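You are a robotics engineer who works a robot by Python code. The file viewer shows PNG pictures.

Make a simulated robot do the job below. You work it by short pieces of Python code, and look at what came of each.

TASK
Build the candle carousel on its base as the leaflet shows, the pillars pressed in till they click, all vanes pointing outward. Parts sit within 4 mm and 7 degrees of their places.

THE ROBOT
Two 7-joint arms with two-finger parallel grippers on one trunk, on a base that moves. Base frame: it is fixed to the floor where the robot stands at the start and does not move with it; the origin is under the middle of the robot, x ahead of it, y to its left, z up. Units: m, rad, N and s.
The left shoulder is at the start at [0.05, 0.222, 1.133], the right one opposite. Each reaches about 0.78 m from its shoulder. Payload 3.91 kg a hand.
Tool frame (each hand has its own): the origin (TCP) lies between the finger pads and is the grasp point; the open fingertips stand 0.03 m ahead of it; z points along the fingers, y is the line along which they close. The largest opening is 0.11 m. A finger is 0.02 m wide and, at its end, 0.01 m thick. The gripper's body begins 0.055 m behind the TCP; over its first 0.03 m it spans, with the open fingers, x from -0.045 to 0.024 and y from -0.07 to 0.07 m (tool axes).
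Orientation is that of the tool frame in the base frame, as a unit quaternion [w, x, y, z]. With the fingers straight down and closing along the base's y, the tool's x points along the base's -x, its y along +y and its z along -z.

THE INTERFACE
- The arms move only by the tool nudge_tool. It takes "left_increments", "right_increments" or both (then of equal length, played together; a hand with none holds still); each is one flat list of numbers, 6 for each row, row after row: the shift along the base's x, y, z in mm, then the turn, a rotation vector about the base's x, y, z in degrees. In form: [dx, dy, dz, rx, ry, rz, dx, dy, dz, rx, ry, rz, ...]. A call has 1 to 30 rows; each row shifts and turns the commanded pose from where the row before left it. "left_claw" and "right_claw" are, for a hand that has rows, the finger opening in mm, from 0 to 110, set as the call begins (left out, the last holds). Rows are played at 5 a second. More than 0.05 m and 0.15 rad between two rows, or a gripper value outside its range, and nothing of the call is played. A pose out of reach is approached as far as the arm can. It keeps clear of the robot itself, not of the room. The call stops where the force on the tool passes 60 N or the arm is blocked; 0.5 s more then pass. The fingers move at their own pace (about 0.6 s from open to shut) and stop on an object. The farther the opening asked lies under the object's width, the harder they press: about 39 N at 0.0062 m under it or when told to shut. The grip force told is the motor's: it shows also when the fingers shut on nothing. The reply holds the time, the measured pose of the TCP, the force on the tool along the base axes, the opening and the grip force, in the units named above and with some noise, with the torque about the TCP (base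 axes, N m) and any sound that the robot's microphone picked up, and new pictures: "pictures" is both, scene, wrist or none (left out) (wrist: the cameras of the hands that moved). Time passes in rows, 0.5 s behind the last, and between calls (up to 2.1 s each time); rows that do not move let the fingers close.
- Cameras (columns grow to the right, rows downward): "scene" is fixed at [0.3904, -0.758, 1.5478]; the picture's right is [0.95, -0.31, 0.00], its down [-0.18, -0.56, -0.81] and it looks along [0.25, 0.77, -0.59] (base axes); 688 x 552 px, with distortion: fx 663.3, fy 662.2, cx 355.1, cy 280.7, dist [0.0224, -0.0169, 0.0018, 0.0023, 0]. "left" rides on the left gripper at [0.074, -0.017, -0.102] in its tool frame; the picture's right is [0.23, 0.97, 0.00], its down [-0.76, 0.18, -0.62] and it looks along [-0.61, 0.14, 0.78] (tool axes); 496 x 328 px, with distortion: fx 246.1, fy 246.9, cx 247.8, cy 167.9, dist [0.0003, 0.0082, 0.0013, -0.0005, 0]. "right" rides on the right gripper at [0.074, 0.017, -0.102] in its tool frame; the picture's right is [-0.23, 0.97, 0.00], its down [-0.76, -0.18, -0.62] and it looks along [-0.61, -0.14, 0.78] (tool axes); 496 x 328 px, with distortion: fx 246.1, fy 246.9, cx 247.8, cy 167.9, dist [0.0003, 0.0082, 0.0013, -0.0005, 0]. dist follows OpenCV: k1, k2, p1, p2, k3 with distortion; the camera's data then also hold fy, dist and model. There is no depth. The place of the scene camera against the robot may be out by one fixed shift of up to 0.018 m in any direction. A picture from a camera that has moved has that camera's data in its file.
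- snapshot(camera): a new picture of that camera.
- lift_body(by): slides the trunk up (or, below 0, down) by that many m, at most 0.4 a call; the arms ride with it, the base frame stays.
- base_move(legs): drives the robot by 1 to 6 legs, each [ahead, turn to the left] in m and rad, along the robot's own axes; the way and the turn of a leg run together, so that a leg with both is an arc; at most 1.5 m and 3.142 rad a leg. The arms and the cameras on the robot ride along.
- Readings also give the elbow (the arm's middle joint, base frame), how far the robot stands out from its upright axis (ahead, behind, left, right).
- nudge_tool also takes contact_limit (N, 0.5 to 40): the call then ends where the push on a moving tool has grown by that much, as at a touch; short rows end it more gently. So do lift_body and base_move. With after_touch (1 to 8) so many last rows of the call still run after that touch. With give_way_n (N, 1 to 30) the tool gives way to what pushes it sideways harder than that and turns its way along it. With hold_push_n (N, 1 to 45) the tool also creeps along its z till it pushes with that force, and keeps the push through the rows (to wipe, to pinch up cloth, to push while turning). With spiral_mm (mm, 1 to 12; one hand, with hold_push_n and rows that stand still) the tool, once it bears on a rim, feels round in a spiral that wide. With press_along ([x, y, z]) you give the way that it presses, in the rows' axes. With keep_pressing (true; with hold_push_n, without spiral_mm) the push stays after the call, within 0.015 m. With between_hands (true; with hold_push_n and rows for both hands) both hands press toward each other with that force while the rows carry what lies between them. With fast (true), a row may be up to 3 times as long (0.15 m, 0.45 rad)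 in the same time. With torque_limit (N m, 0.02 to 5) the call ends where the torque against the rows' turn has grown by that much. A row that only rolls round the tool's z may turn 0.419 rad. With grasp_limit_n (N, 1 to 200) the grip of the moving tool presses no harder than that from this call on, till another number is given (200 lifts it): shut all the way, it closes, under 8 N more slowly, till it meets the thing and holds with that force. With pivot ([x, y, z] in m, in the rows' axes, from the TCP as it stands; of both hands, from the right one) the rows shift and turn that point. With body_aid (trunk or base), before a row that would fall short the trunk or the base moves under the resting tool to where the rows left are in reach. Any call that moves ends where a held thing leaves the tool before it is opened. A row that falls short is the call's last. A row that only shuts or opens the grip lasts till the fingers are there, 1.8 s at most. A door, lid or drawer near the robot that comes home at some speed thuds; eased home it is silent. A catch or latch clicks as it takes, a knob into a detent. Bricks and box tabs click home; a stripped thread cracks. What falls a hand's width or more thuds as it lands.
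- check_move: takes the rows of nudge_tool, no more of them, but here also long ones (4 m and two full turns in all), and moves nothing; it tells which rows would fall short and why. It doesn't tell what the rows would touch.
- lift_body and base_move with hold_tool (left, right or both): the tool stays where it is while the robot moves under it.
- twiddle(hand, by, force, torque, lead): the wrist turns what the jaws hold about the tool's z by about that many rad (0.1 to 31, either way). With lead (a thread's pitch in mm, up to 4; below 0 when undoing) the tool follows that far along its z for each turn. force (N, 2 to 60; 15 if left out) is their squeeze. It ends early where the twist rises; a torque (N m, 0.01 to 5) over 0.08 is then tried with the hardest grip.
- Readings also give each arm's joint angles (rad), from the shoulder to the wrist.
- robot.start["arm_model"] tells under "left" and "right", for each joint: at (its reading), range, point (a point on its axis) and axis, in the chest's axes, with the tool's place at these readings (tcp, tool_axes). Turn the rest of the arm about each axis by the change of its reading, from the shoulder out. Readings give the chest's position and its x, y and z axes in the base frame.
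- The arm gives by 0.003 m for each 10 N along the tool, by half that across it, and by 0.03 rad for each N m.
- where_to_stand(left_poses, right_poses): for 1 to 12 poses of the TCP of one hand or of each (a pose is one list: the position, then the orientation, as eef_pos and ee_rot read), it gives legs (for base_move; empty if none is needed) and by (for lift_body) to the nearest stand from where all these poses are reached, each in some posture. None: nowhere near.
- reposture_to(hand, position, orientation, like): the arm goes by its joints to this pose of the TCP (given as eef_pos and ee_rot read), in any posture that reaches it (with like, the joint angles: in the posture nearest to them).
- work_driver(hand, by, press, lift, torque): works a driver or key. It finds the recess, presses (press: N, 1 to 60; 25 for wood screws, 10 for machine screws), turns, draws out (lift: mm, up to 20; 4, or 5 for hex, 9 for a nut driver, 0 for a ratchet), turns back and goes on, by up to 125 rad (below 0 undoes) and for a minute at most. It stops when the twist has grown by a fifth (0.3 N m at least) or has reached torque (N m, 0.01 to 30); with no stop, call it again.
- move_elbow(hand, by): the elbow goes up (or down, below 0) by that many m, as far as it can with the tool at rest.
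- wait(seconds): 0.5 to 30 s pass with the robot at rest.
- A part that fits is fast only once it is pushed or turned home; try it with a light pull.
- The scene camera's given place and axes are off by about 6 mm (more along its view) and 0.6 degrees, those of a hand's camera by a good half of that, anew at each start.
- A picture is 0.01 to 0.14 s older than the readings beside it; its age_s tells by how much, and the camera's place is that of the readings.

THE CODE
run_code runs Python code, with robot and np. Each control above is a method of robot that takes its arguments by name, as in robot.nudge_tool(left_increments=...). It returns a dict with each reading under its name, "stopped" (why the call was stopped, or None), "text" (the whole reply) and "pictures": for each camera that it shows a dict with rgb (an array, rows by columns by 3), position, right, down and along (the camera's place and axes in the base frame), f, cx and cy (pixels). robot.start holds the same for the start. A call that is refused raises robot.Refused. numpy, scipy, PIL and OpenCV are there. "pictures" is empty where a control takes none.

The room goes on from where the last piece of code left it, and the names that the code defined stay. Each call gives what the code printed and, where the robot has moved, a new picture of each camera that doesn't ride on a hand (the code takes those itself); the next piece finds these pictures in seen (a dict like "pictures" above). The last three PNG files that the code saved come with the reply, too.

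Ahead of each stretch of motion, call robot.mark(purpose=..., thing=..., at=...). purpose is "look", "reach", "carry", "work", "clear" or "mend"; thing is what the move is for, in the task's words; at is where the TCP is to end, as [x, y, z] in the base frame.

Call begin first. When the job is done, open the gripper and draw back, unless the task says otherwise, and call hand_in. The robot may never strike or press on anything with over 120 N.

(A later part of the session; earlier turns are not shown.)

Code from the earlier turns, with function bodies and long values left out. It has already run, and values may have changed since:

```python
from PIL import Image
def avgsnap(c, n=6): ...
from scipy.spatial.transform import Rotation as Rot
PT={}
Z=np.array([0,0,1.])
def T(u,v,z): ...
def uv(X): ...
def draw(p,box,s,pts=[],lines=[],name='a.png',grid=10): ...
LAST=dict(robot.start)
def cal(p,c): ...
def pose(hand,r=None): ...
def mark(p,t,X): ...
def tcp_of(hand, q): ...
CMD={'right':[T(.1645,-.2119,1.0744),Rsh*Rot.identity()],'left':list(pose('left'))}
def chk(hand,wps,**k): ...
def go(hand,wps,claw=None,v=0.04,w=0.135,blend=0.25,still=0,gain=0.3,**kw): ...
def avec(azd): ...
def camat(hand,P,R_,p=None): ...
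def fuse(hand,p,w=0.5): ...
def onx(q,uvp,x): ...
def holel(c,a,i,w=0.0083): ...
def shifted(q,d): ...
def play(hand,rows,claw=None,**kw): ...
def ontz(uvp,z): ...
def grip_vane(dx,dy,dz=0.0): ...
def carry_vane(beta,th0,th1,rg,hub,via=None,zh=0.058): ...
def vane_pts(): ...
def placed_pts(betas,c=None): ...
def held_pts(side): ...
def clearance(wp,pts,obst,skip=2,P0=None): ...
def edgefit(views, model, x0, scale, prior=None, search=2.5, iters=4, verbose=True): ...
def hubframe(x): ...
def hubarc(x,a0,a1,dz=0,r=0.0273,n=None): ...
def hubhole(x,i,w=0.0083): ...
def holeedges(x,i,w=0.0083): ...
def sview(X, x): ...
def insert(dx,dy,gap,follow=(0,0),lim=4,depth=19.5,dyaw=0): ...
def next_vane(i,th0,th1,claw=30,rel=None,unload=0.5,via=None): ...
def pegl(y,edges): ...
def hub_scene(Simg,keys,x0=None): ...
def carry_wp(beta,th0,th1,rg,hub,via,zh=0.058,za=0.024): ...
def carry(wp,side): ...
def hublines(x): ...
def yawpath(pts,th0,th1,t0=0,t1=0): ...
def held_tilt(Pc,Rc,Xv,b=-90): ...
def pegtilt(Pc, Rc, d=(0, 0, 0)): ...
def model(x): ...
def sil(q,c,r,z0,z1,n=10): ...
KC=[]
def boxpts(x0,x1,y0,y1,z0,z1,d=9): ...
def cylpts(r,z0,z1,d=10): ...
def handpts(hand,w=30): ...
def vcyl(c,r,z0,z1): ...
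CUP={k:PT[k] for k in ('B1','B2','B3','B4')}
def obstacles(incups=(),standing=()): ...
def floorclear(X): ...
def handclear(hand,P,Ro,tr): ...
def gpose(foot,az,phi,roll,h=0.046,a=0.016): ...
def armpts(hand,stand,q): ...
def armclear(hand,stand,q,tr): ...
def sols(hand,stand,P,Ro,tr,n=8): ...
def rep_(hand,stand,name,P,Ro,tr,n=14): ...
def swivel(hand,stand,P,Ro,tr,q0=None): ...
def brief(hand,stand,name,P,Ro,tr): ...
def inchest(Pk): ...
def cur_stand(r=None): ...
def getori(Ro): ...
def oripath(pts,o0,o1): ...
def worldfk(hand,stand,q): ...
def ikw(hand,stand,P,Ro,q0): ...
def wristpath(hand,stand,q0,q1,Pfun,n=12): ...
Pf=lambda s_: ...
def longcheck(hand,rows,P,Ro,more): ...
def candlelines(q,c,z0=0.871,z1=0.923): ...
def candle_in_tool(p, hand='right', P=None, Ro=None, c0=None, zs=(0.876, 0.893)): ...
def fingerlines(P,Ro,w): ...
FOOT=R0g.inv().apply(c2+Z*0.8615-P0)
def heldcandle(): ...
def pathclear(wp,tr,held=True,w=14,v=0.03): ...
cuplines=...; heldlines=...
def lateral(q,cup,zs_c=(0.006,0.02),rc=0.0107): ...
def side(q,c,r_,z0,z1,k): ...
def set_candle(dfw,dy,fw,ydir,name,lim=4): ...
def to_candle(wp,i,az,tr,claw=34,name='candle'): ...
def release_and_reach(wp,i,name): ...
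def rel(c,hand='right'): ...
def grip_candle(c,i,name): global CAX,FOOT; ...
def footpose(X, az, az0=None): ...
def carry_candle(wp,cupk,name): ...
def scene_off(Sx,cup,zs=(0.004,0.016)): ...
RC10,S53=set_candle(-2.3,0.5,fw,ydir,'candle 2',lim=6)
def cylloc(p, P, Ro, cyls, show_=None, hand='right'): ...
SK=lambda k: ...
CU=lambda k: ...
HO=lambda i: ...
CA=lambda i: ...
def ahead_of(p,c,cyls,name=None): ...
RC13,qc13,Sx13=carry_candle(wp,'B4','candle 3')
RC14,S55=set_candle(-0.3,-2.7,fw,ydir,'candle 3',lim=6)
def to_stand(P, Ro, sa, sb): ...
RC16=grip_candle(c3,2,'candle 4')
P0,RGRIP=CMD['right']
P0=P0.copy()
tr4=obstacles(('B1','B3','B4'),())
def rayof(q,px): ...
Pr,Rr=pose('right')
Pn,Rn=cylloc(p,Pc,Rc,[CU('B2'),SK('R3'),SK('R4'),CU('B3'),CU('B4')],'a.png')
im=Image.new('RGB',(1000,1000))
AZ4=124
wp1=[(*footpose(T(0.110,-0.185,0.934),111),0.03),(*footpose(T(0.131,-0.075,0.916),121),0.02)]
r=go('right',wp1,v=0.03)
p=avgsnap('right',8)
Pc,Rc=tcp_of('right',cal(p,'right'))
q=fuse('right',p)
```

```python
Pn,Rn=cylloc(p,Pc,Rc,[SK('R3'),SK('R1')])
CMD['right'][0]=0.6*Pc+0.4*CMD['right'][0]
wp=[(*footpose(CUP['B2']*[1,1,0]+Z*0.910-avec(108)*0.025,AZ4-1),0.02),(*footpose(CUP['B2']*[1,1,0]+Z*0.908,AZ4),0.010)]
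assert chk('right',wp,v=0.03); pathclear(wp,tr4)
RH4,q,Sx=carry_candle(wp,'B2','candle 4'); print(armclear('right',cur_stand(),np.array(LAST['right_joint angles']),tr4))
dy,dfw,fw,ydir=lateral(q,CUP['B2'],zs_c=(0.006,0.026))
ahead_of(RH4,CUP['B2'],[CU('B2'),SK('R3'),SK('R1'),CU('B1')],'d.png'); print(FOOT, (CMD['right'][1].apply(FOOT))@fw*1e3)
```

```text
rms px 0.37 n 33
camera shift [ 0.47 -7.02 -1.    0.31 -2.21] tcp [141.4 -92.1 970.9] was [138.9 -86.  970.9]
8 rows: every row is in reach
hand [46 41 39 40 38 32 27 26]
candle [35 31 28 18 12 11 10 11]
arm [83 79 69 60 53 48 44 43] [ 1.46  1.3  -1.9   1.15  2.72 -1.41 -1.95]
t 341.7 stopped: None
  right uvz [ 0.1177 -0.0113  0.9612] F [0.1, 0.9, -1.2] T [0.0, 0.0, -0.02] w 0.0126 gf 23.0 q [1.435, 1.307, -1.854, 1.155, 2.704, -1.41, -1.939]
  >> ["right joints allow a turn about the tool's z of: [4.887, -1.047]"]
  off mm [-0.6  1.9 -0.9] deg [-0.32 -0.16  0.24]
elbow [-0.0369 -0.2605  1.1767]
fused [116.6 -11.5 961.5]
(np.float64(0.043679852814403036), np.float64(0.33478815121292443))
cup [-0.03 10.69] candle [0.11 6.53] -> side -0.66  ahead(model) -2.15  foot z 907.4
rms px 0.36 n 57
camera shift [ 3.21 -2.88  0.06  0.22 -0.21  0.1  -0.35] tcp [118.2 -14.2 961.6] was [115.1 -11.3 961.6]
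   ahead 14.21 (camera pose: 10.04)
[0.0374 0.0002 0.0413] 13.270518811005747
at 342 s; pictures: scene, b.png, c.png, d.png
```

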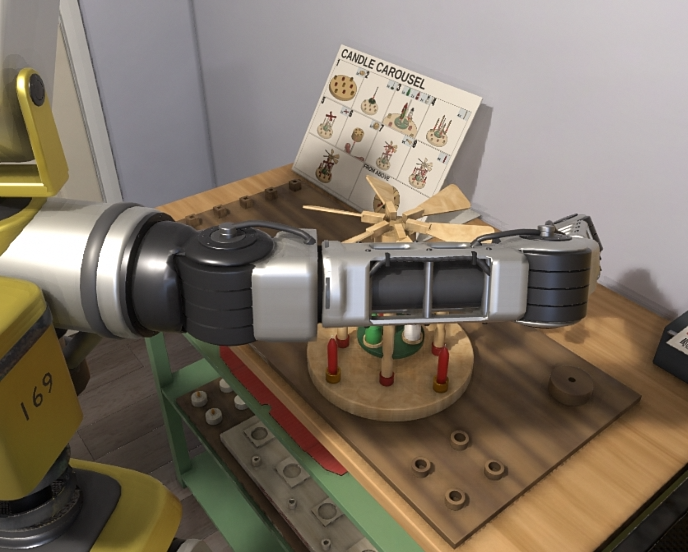

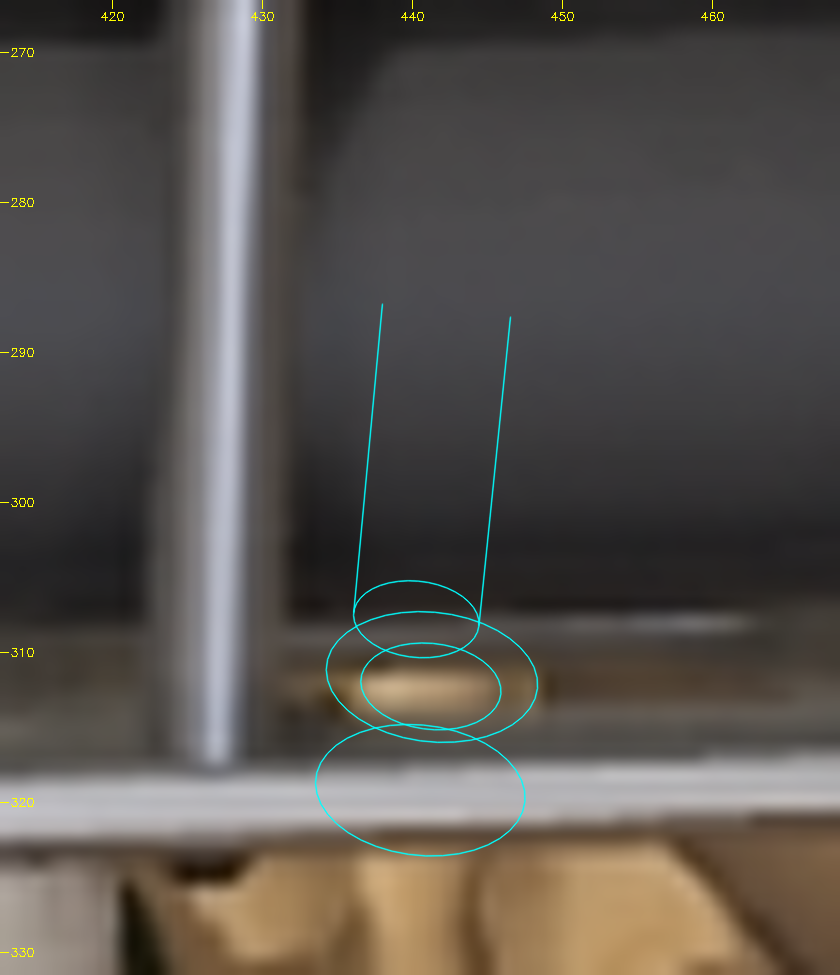

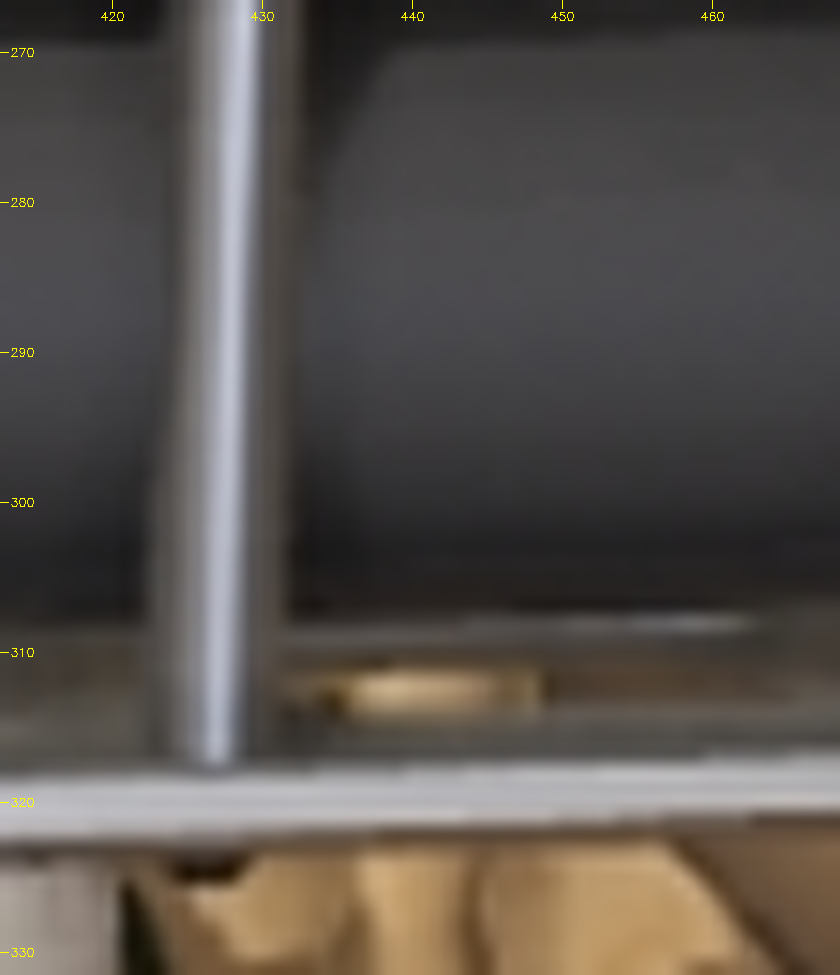

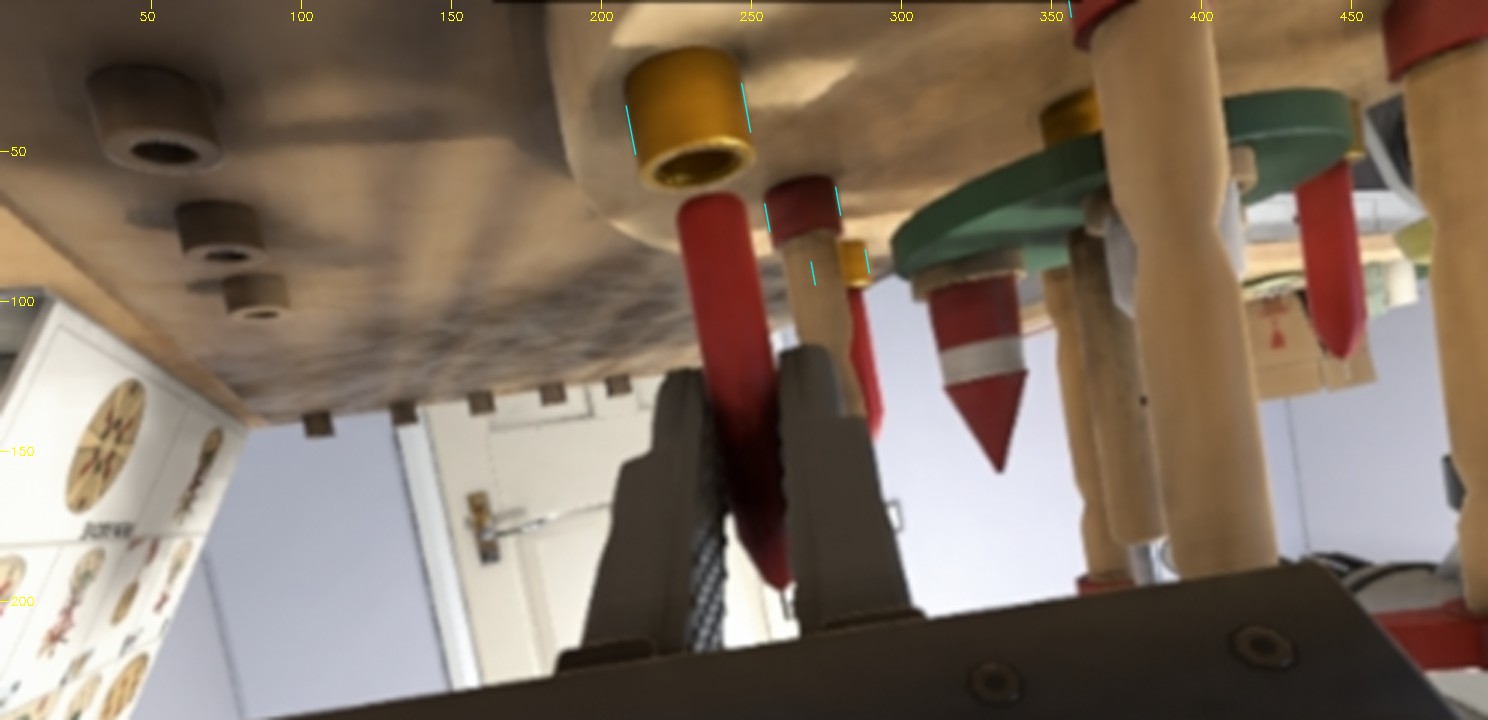

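```python
print(CA('B3'))
Pc,Rc=tcp_of('right',cal(RH4,'right'))
lm=[CU('B2'),SK('R1'),(PT['R3'],0.0075,0.9,0.915),(PT['R3'],0.0075,0.945,0.965),(CUP['B3'],0.0065,0.905,0.935)]
draw(camat('right',*CMD['right'],RH4),(0,0,496,240),3,lines=[l for c,r_,z0,z1 in lm+[SK('R4'),(PT['R2'],0.0075,0.945,0.965)] for l in sil(camat('right',*CMD['right'],RH4),c,r_,z0,z1,7)],name='a.png',grid=50)
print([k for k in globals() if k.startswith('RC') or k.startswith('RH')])
```

```text
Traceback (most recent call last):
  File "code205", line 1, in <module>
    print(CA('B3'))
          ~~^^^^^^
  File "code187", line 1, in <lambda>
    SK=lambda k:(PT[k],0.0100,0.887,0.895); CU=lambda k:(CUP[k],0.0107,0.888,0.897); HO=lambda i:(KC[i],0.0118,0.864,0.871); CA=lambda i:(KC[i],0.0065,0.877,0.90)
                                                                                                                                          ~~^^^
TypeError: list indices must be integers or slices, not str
at 342 s; pictures: none, as the robot has not moved
```

```python
Pc,Rc=tcp_of('right',cal(RH4,'right'))
lm=[CU('B2'),SK('R1'),(PT['R3'],0.0075,0.9,0.915),(PT['R3'],0.0075,0.945,0.965),(CUP['B3'],0.0065,0.905,0.935)]
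draw(camat('right',*CMD['right'],RH4),(0,0,496,240),3,lines=[l for c,r_,z0,z1 in lm+[SK('R4'),(PT['R2'],0.0075,0.945,0.965)] for l in sil(camat('right',*CMD['right'],RH4),c,r_,z0,z1,7)],name='a.png',grid=50)
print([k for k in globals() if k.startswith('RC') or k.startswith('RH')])
```

```text
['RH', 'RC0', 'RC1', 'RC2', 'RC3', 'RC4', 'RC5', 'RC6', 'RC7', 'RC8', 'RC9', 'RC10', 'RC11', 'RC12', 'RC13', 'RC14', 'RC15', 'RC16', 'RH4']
at 342 s; pictures: a.png
```

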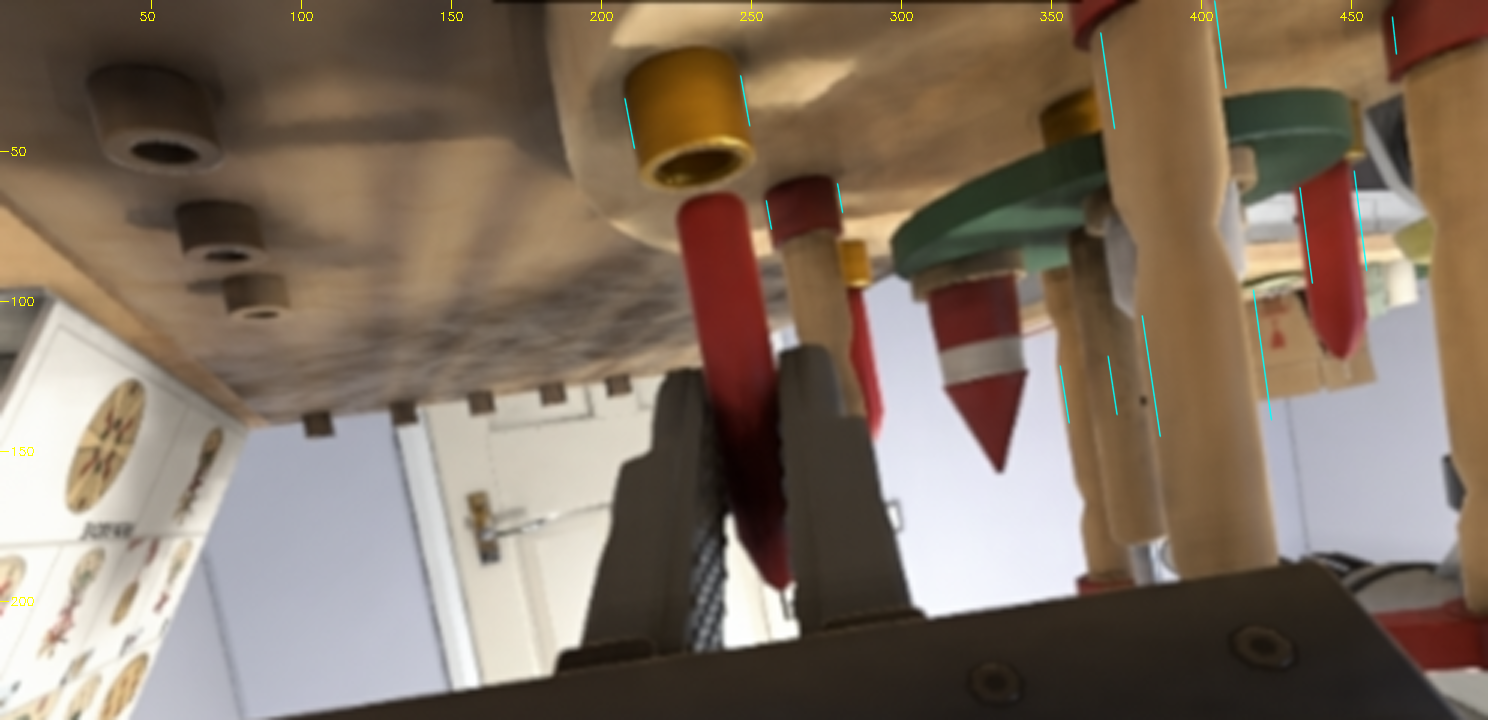

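```python
Pst,Rst=CMD['right']
lm=[CU('B2'),SK('R1'),(PT['R3'],0.0075,0.9,0.91),(PT['R3'],0.0075,0.945,0.965),(CUP['B3'],0.0065,0.905,0.935)]
for P_,R_ in [(Pst,Rst),(Pst-fw*0.002,Rst)]:
    Pn,Rn=cylloc(RH4,P_,R_,lm,'a.png'); print('ahead',(CUP['B2']-Pn)@fw*1e3)
# at the grip
Pg,Rg=P0,RGRIP; fg=avec(getori(Rg)[0])
draw(camat('right',Pg,Rg,RC16),(0,0,496,240),3,lines=[l for c,r_,z0,z1 in [HO(i) for i in range(4)] for l in sil(camat('right',Pg,Rg,RC16),c,r_,z0,z1,7)],name='b.png',grid=50)
im=Image.new('RGB',(1600,800))
for k,n in enumerate(['RC9','RC10','RC11','RC12','RC13','RC14','RC15','RC16']):
    im.paste(Image.fromarray(globals()[n]['rgb'].astype(np.uint8)).crop((150,0,350,200)).resize((400,400),Image.BICUBIC),(400*(k%4),400*(k//4)))
im.save('c.png')
```

```text
rms px 0.29 n 74
camera shift [ 0.75 -2.15 -0.06  0.09  0.03  0.68  0.29  0.05] tcp [117.5 -13.6 961.5] was [116.6 -11.5 961.5]
ahead 13.336004522409063
rms px 0.39 n 75
camera shift [-0.38 -0.74 -0.1   0.1   0.05  0.71 -0.17  0.05] tcp [117.6 -13.8 961.5] was [117.8 -13.2 961.5]
ahead 13.54125106443587
at 342 s; pictures: a.png, b.png, c.png
```

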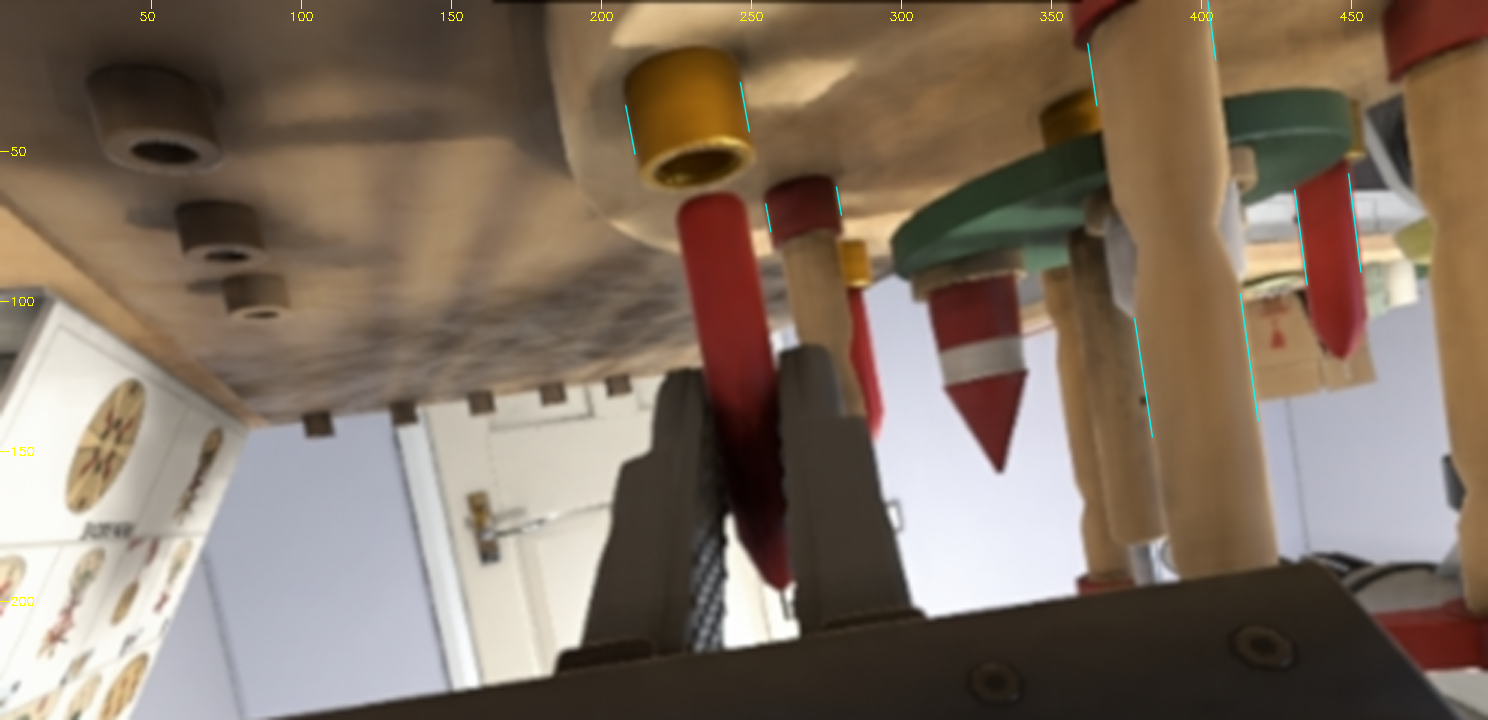

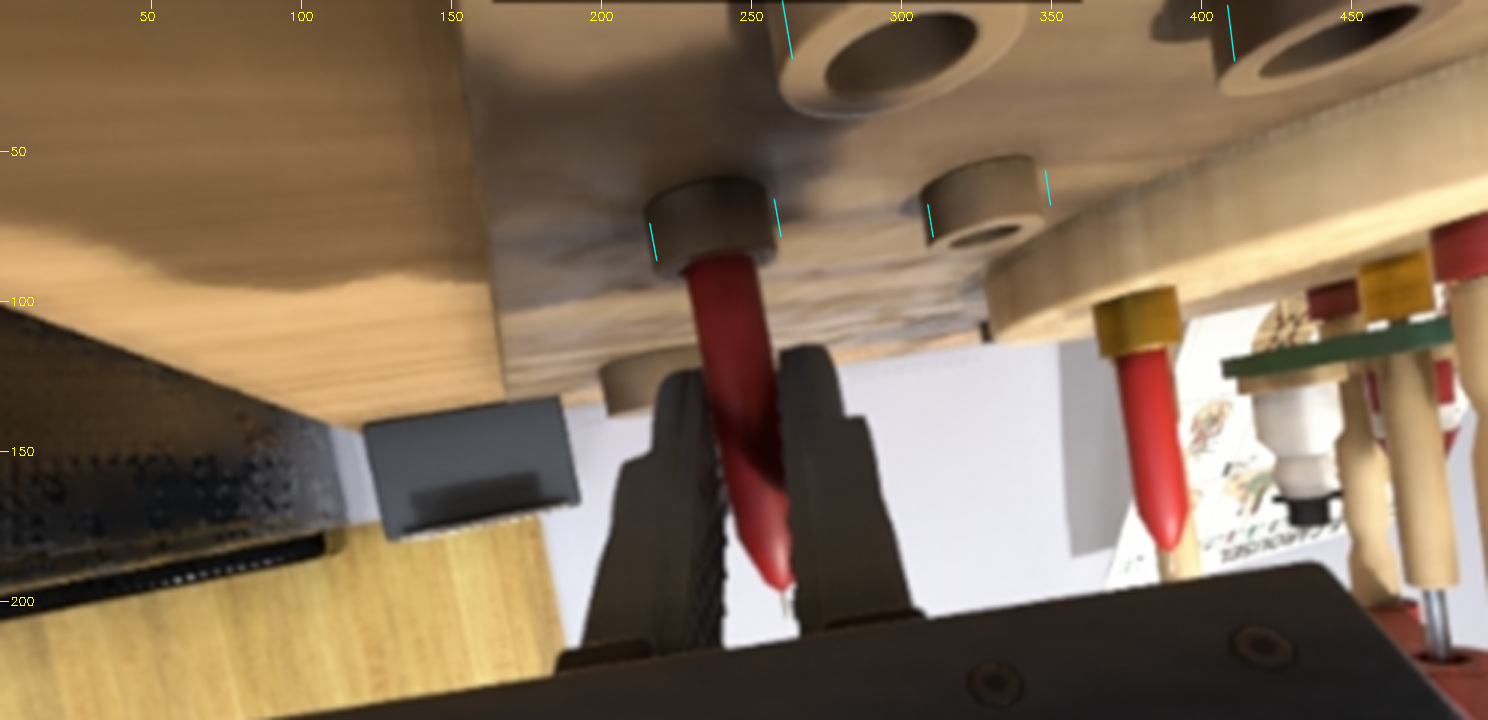

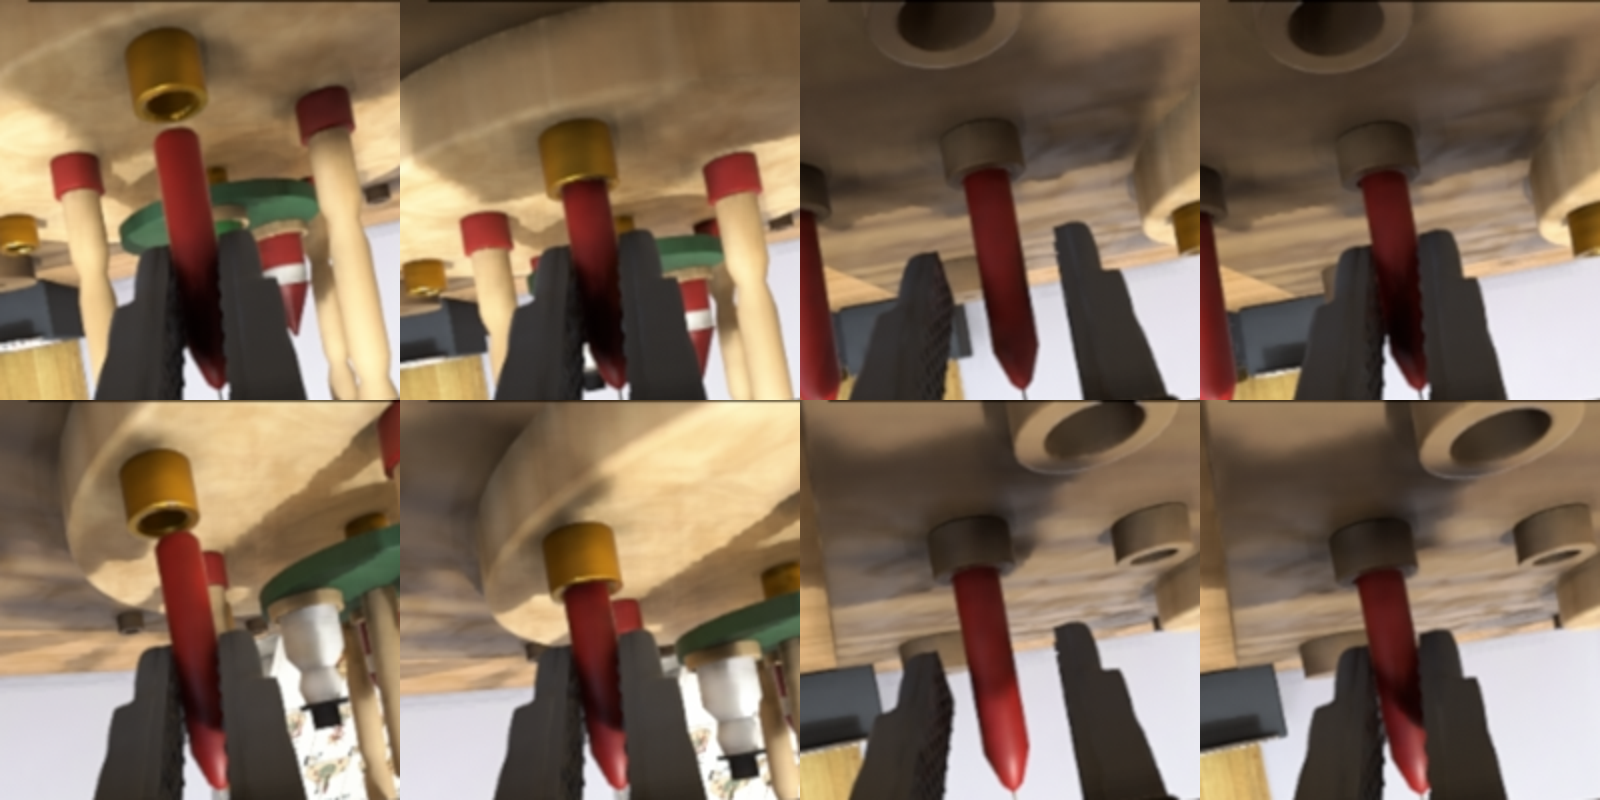

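```python
def sizes(p,dz,ah=0):
    q=camat('right',P0,RGRIP,p); f_=P0+RGRIP.apply(FOOT); yd=RGRIP.apply([0,1,0]); fg=avec(getori(RGRIP)[0]); zb=f_[2]-dz
    a=edgefit([q],lambda x:[(0,l) for l in sil(q,f_+fg*ah/1e3+yd*x[0]/1e3,x[1]/1e3,zb+0.003,zb+0.012)],[0,10.7],[1,1],prior=[3,1],search=2.5,verbose=False)
    z0,z1=(0.018,0.03) if dz<0.005 else (0.006,0.026)
    b=edgefit([q],lambda x:[(0,l) for l in sil(q,f_+yd*x[0]/1e3,x[1]/1e3,f_[2]+z0,f_[2]+z1)],[0,6.5],[1,1],prior=[3,1],search=2.0,verbose=False)
    return np.round(a,2),np.round(b,2)
for n,dz in [('RC9',0.024),('RC10',0),('RC13',0.020),('RC14',0),('RH4',0.022)]: print(n,sizes(globals()[n],dz))
print(np.linalg.norm((camat('right',P0,RGRIP,RH4)['position']-P0-RGRIP.apply(FOOT))[:2]))
```

```text
RC9 (array([ 1.08, 10.25]), array([0.61, 6.35]))
RC10 (array([ 0.39, 10.33]), array([0.42, 6.44]))
RC13 (array([-0.83, 10.79]), array([0.76, 6.38]))
RC14 (array([ 1.19, 10.2 ]), array([0.58, 6.29]))
RH4 (array([-0.88, 10.84]), array([0.14, 6.53]))
0.140811845981738
at 342 s; pictures: none, as the robot has not moved
```

```python
im=Image.new('RGB',(1440,960))
for k,n in enumerate(['RC9','RC13','RH4']):
    I=Image.fromarray(globals()[n]['rgb'].astype(np.uint8))
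    im.paste(I.crop((218,50,258,90)).resize((480,480),Image.BICUBIC),(480*k,0)); im.paste(I.crop((238,172,278,212)).resize((480,480),Image.BICUBIC),(480*k,480))
im.save('a.png')
for n,l in [('RC10',[CU('B3'),SK('R2'),SK('R4')]),('RC14',[CU('B4'),SK('R3'),SK('R1')])]:
    try: ahead_of(globals()[n],CUP['B3' if n=='RC10' else 'B4'],l,'b.png' if n=='RC14' else None)
    except Exception as e: print(e)
```

```text
rms px 0.08 n 48
camera shift [-1.28 -0.45 -0.13  0.08  0.13 -0.02] tcp [-117.5   -2.8  941.5] was [-116.2   -2.1  941.5]
   ahead 15.09 (camera pose: 13.78)
rms px 0.16 n 28
camera shift [ 0.47  0.19 -0.15 -0.09 -0.41  0.4 ] tcp [  -5.2 -119.6  942.6] was [  -5.9 -119.5  942.6]
   ahead 14.03 (camera pose: 14.45)
at 342 s; pictures: a.png, b.png
```

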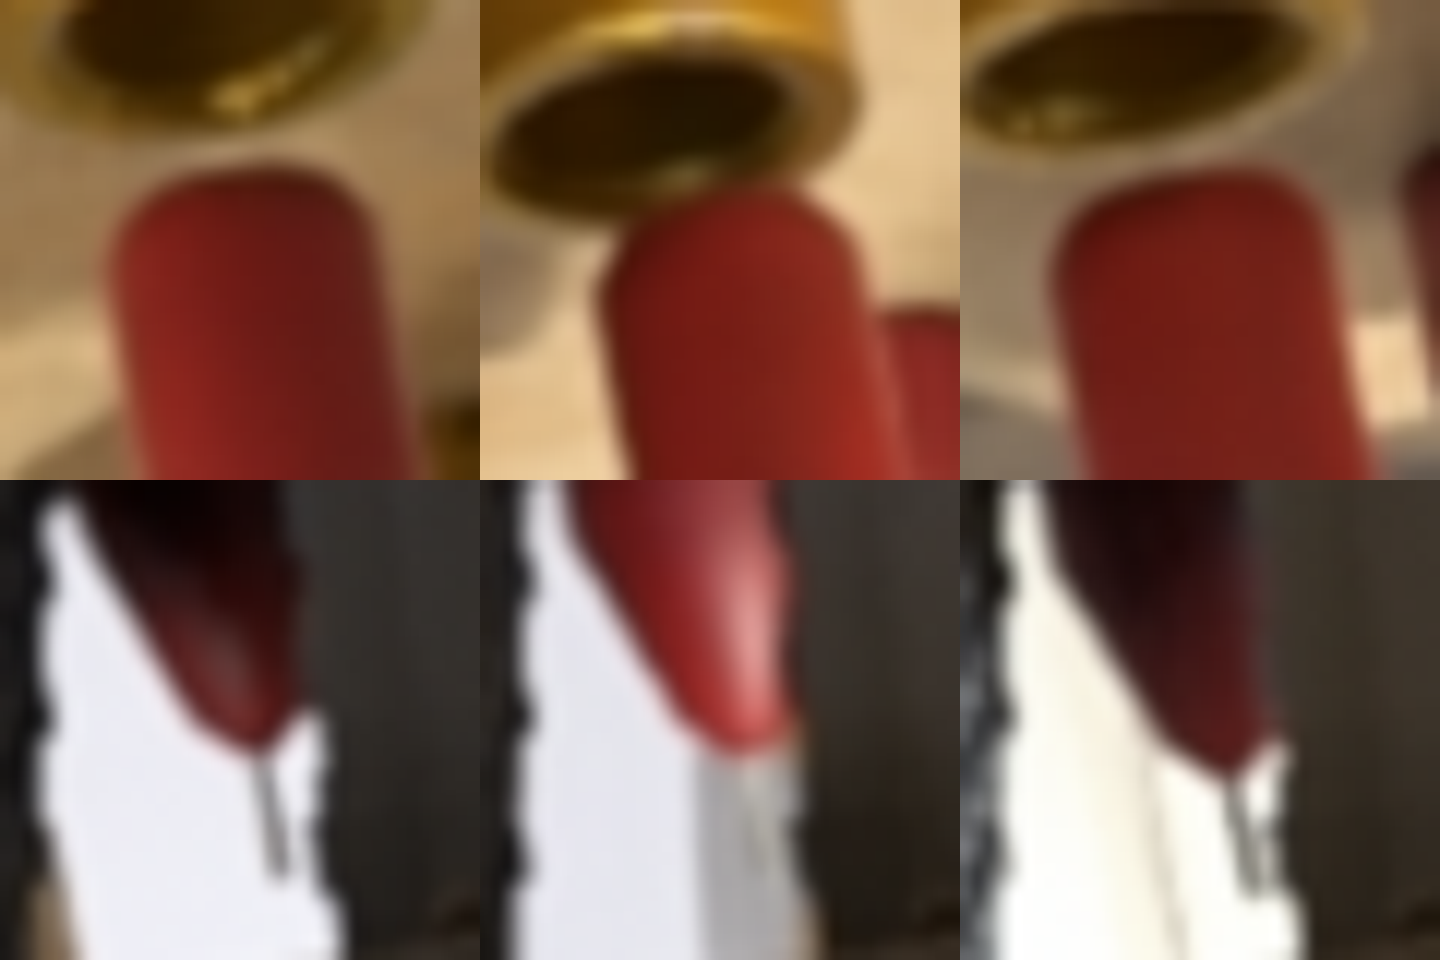

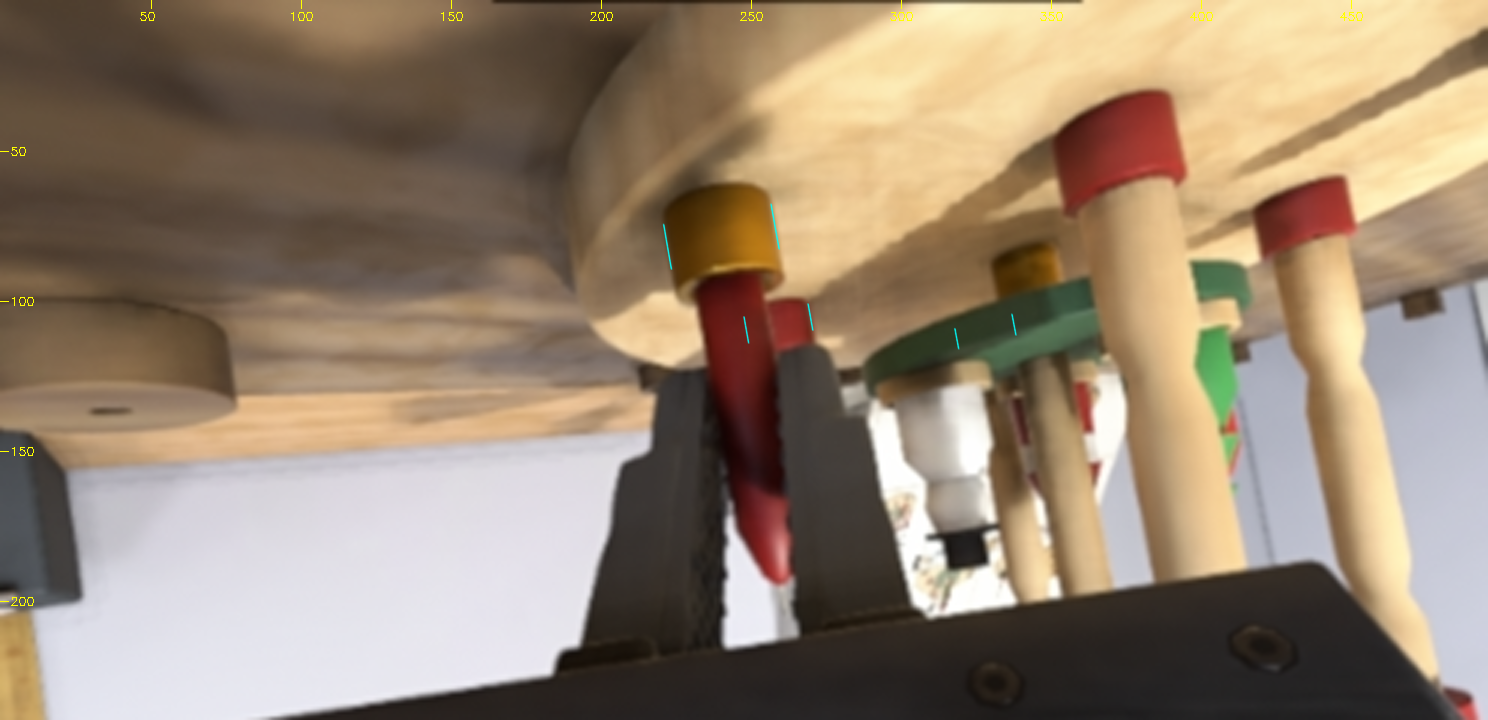

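```python
ahead_of(RC14,CUP['B4'],[CU('B4'),SK('R4'),SK('R2')])
ahead_of(RC14,CUP['B4'],[CU('B4'),(PT['R4'],0.008,0.9,0.91),(PT['R4'],0.0075,0.945,0.96),(PT['R2'],0.0075,0.945,0.965)],'a.png')
ahead_of(RC13,CUP['B4'],[CU('B4'),(PT['R4'],0.008,0.9,0.91),(PT['R4'],0.0075,0.945,0.96),(PT['R2'],0.0075,0.945,0.965)],'b.png')
ahead_of(RC10,CUP['B3'],[CU('B3'),(PT['R4'],0.008,0.9,0.91),(PT['R4'],0.0075,0.945,0.96),(PT['R2'],0.0075,0.945,0.96),(PT['R2'],0.008,0.9,0.91)])
for n in ['RC9','RC10','RC13','RC14','RH4']: print(n,getori(tcp_of('right',cal(globals()[n],'right'))[1]))
ahead_of(RC16,KC[2],[HO(2),HO(3),CU('B4'),SK('R4')],'c.png'); print([np.round(uv(k),3) for k in KC])
```

```text
rms px 0.11 n 48
camera shift [-0.65 -1.56  0.11  0.05  0.17  0.1 ] tcp [  -6.7 -120.9  942.6] was [  -5.9 -119.5  942.6]
   ahead 15.98 (camera pose: 14.45)
rms px 0.14 n 61
camera shift [-0.4  -1.45  0.14  0.04 -0.09 -0.07 -0.14] tcp [  -6.4 -120.7  942.6] was [  -5.9 -119.5  942.6]
   ahead 15.72 (camera pose: 14.45)
rms px 0.13 n 63
camera shift [-0.26 -2.26  0.15  0.09 -0.05 -0.09 -0.14] tcp [  -9.  -118.8  963.3] was [  -8.5 -116.8  963.3]
   ahead 16.12 (camera pose: 14.37)
rms px 0.3 n 69
camera shift [-1.25 -0.53 -0.1   0.08 -0.04  2.54 -0.1  -0.02] tcp [-117.5   -2.8  941.5] was [-116.2   -2.1  941.5]
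   ahead 15.05 (camera pose: 13.78)
RC9 [-0.1 50.4  0.4]
RC10 [-0.2 50.5  0.2]
RC13 [45.3 50.1  0. ]
RC14 [45.4 50.   0. ]
RH4 [124.5  55.9  -0.1]
rms px 0.29 n 47
camera shift [-0.9  -1.02  0.38 -0.06  0.2  -0.04  0.01] tcp [ -42.7 -247.5  915. ] was [ -41.5 -247.3  915. ]
   ahead 14.54 (camera pose: 13.40)
[array([-0.03 , -0.182,  0.   ]), array([-0.099, -0.182,  0.   ]), array([-0.029, -0.242,  0.   ]), array([-0.099, -0.242,  0.   ])]
at 342 s; pictures: a.png, b.png, c.png
```

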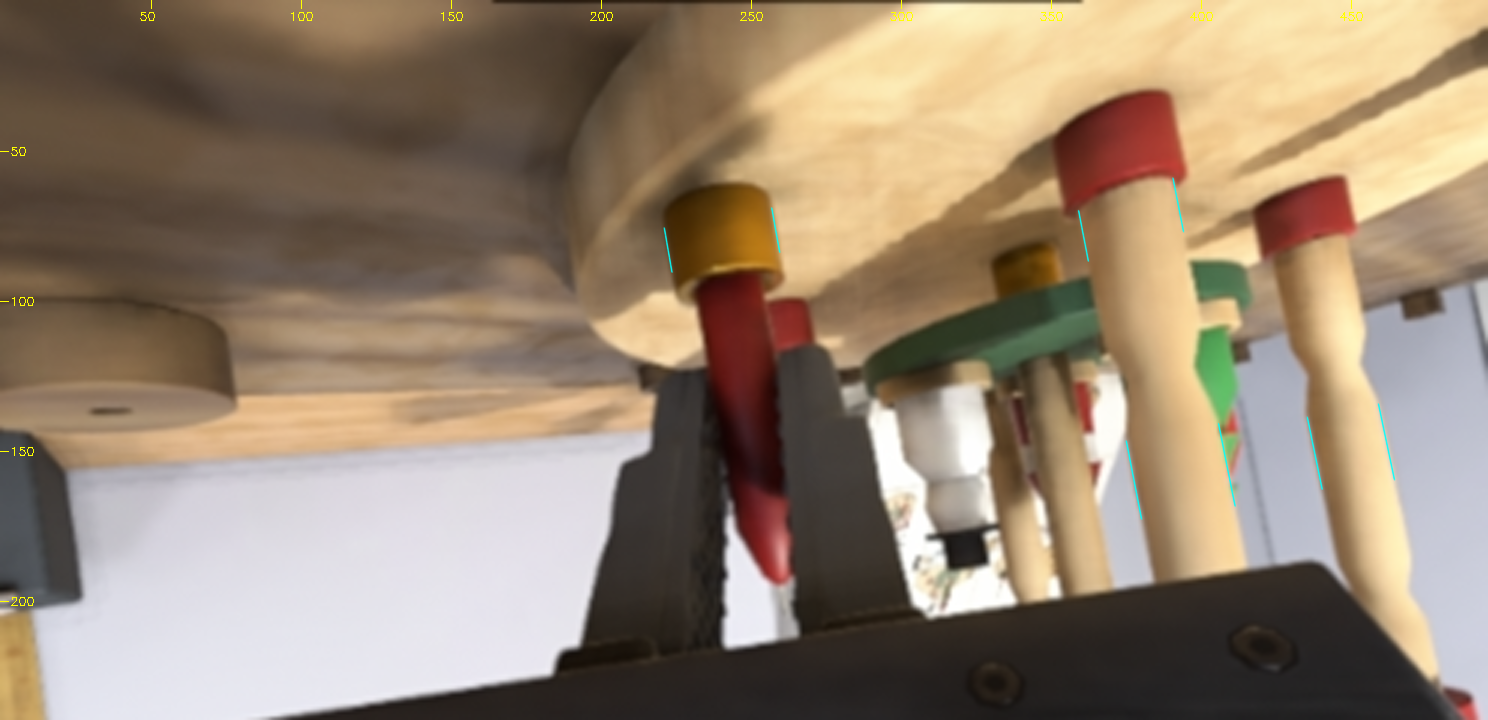

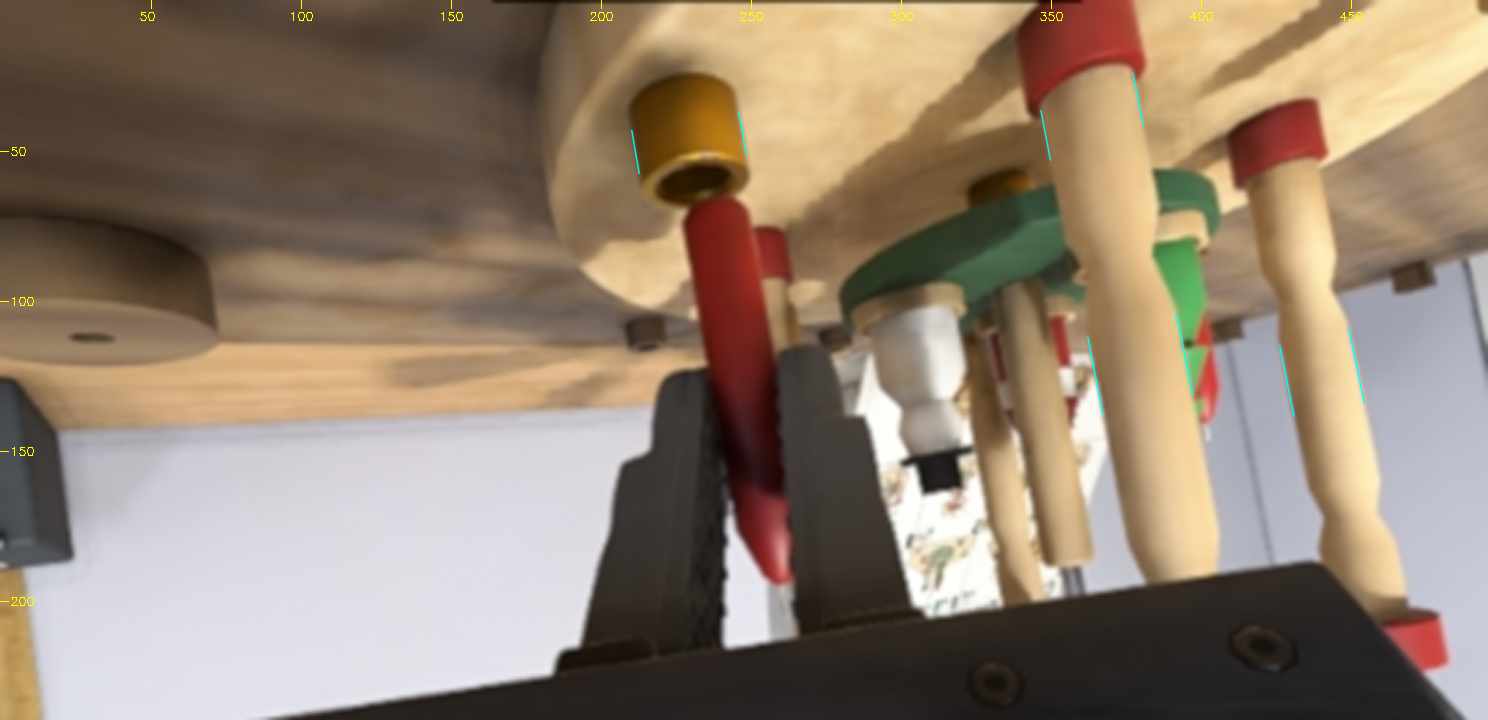

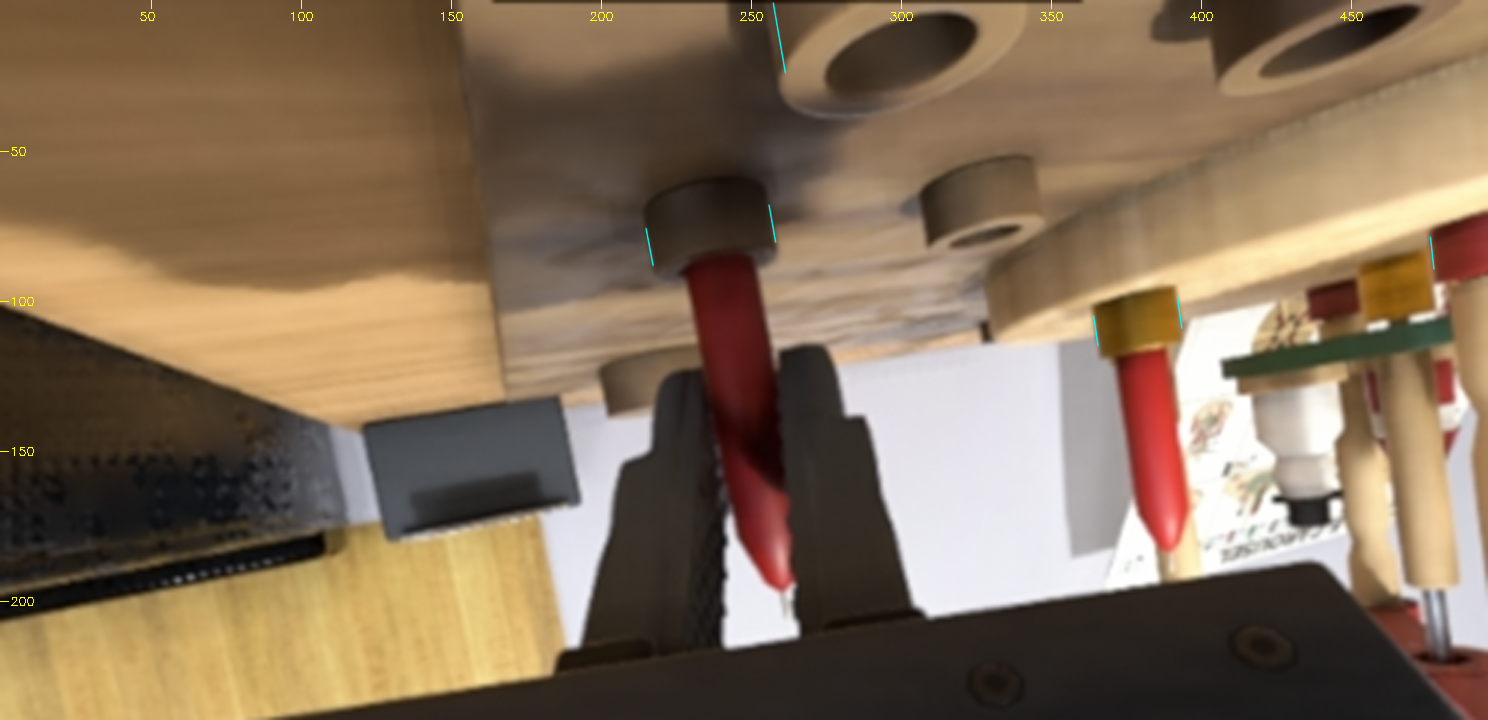

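```python
RS4,Sx=set_candle(-1.2,dy,fw,ydir,'candle 4',lim=6)
im=Image.new('RGB',(1000,1000))
for k,pp in enumerate([RC16,RS4]): im.paste(Image.fromarray(pp['rgb'].astype(np.uint8)).crop((200,20,300,220)).resize((500,1000),Image.BICUBIC),(500*k,0))
im.save('a.png'); print(LAST['right_mean force'] if 'right_mean force' in LAST else '', uv(LAST['right_elbow']))
```

```text
t 344.0 stopped: stopped in row 9 (right hand): the force on the tool changed by as much as was asked; the commanded pose now lies on the row's line, as far along as the tool got
  right uvz [ 0.1179 -0.0124  0.9395] F [-1.5, 1.9, -0.1] T [0.07, 0.03, -0.04] w 0.0126 gf 22.9 q [1.34, 1.283, -1.803, 1.105, 2.721, -1.407, -1.991]
  >> ["right joints allow a turn about the tool's z of: [5.061, -1.047]", "stopped in row 9 (right hand): the force on the tool changed by as much as was asked; the commanded pose now lies on the row's line, as far along as the tool got"]
  off mm [ 0.1 -0.3  4.9] deg [ 0.39  0.08 -0.19]
foot z 885.4
 [-0.0312 -0.2537  1.1622]
at 344 s; pictures: scene, a.png
```

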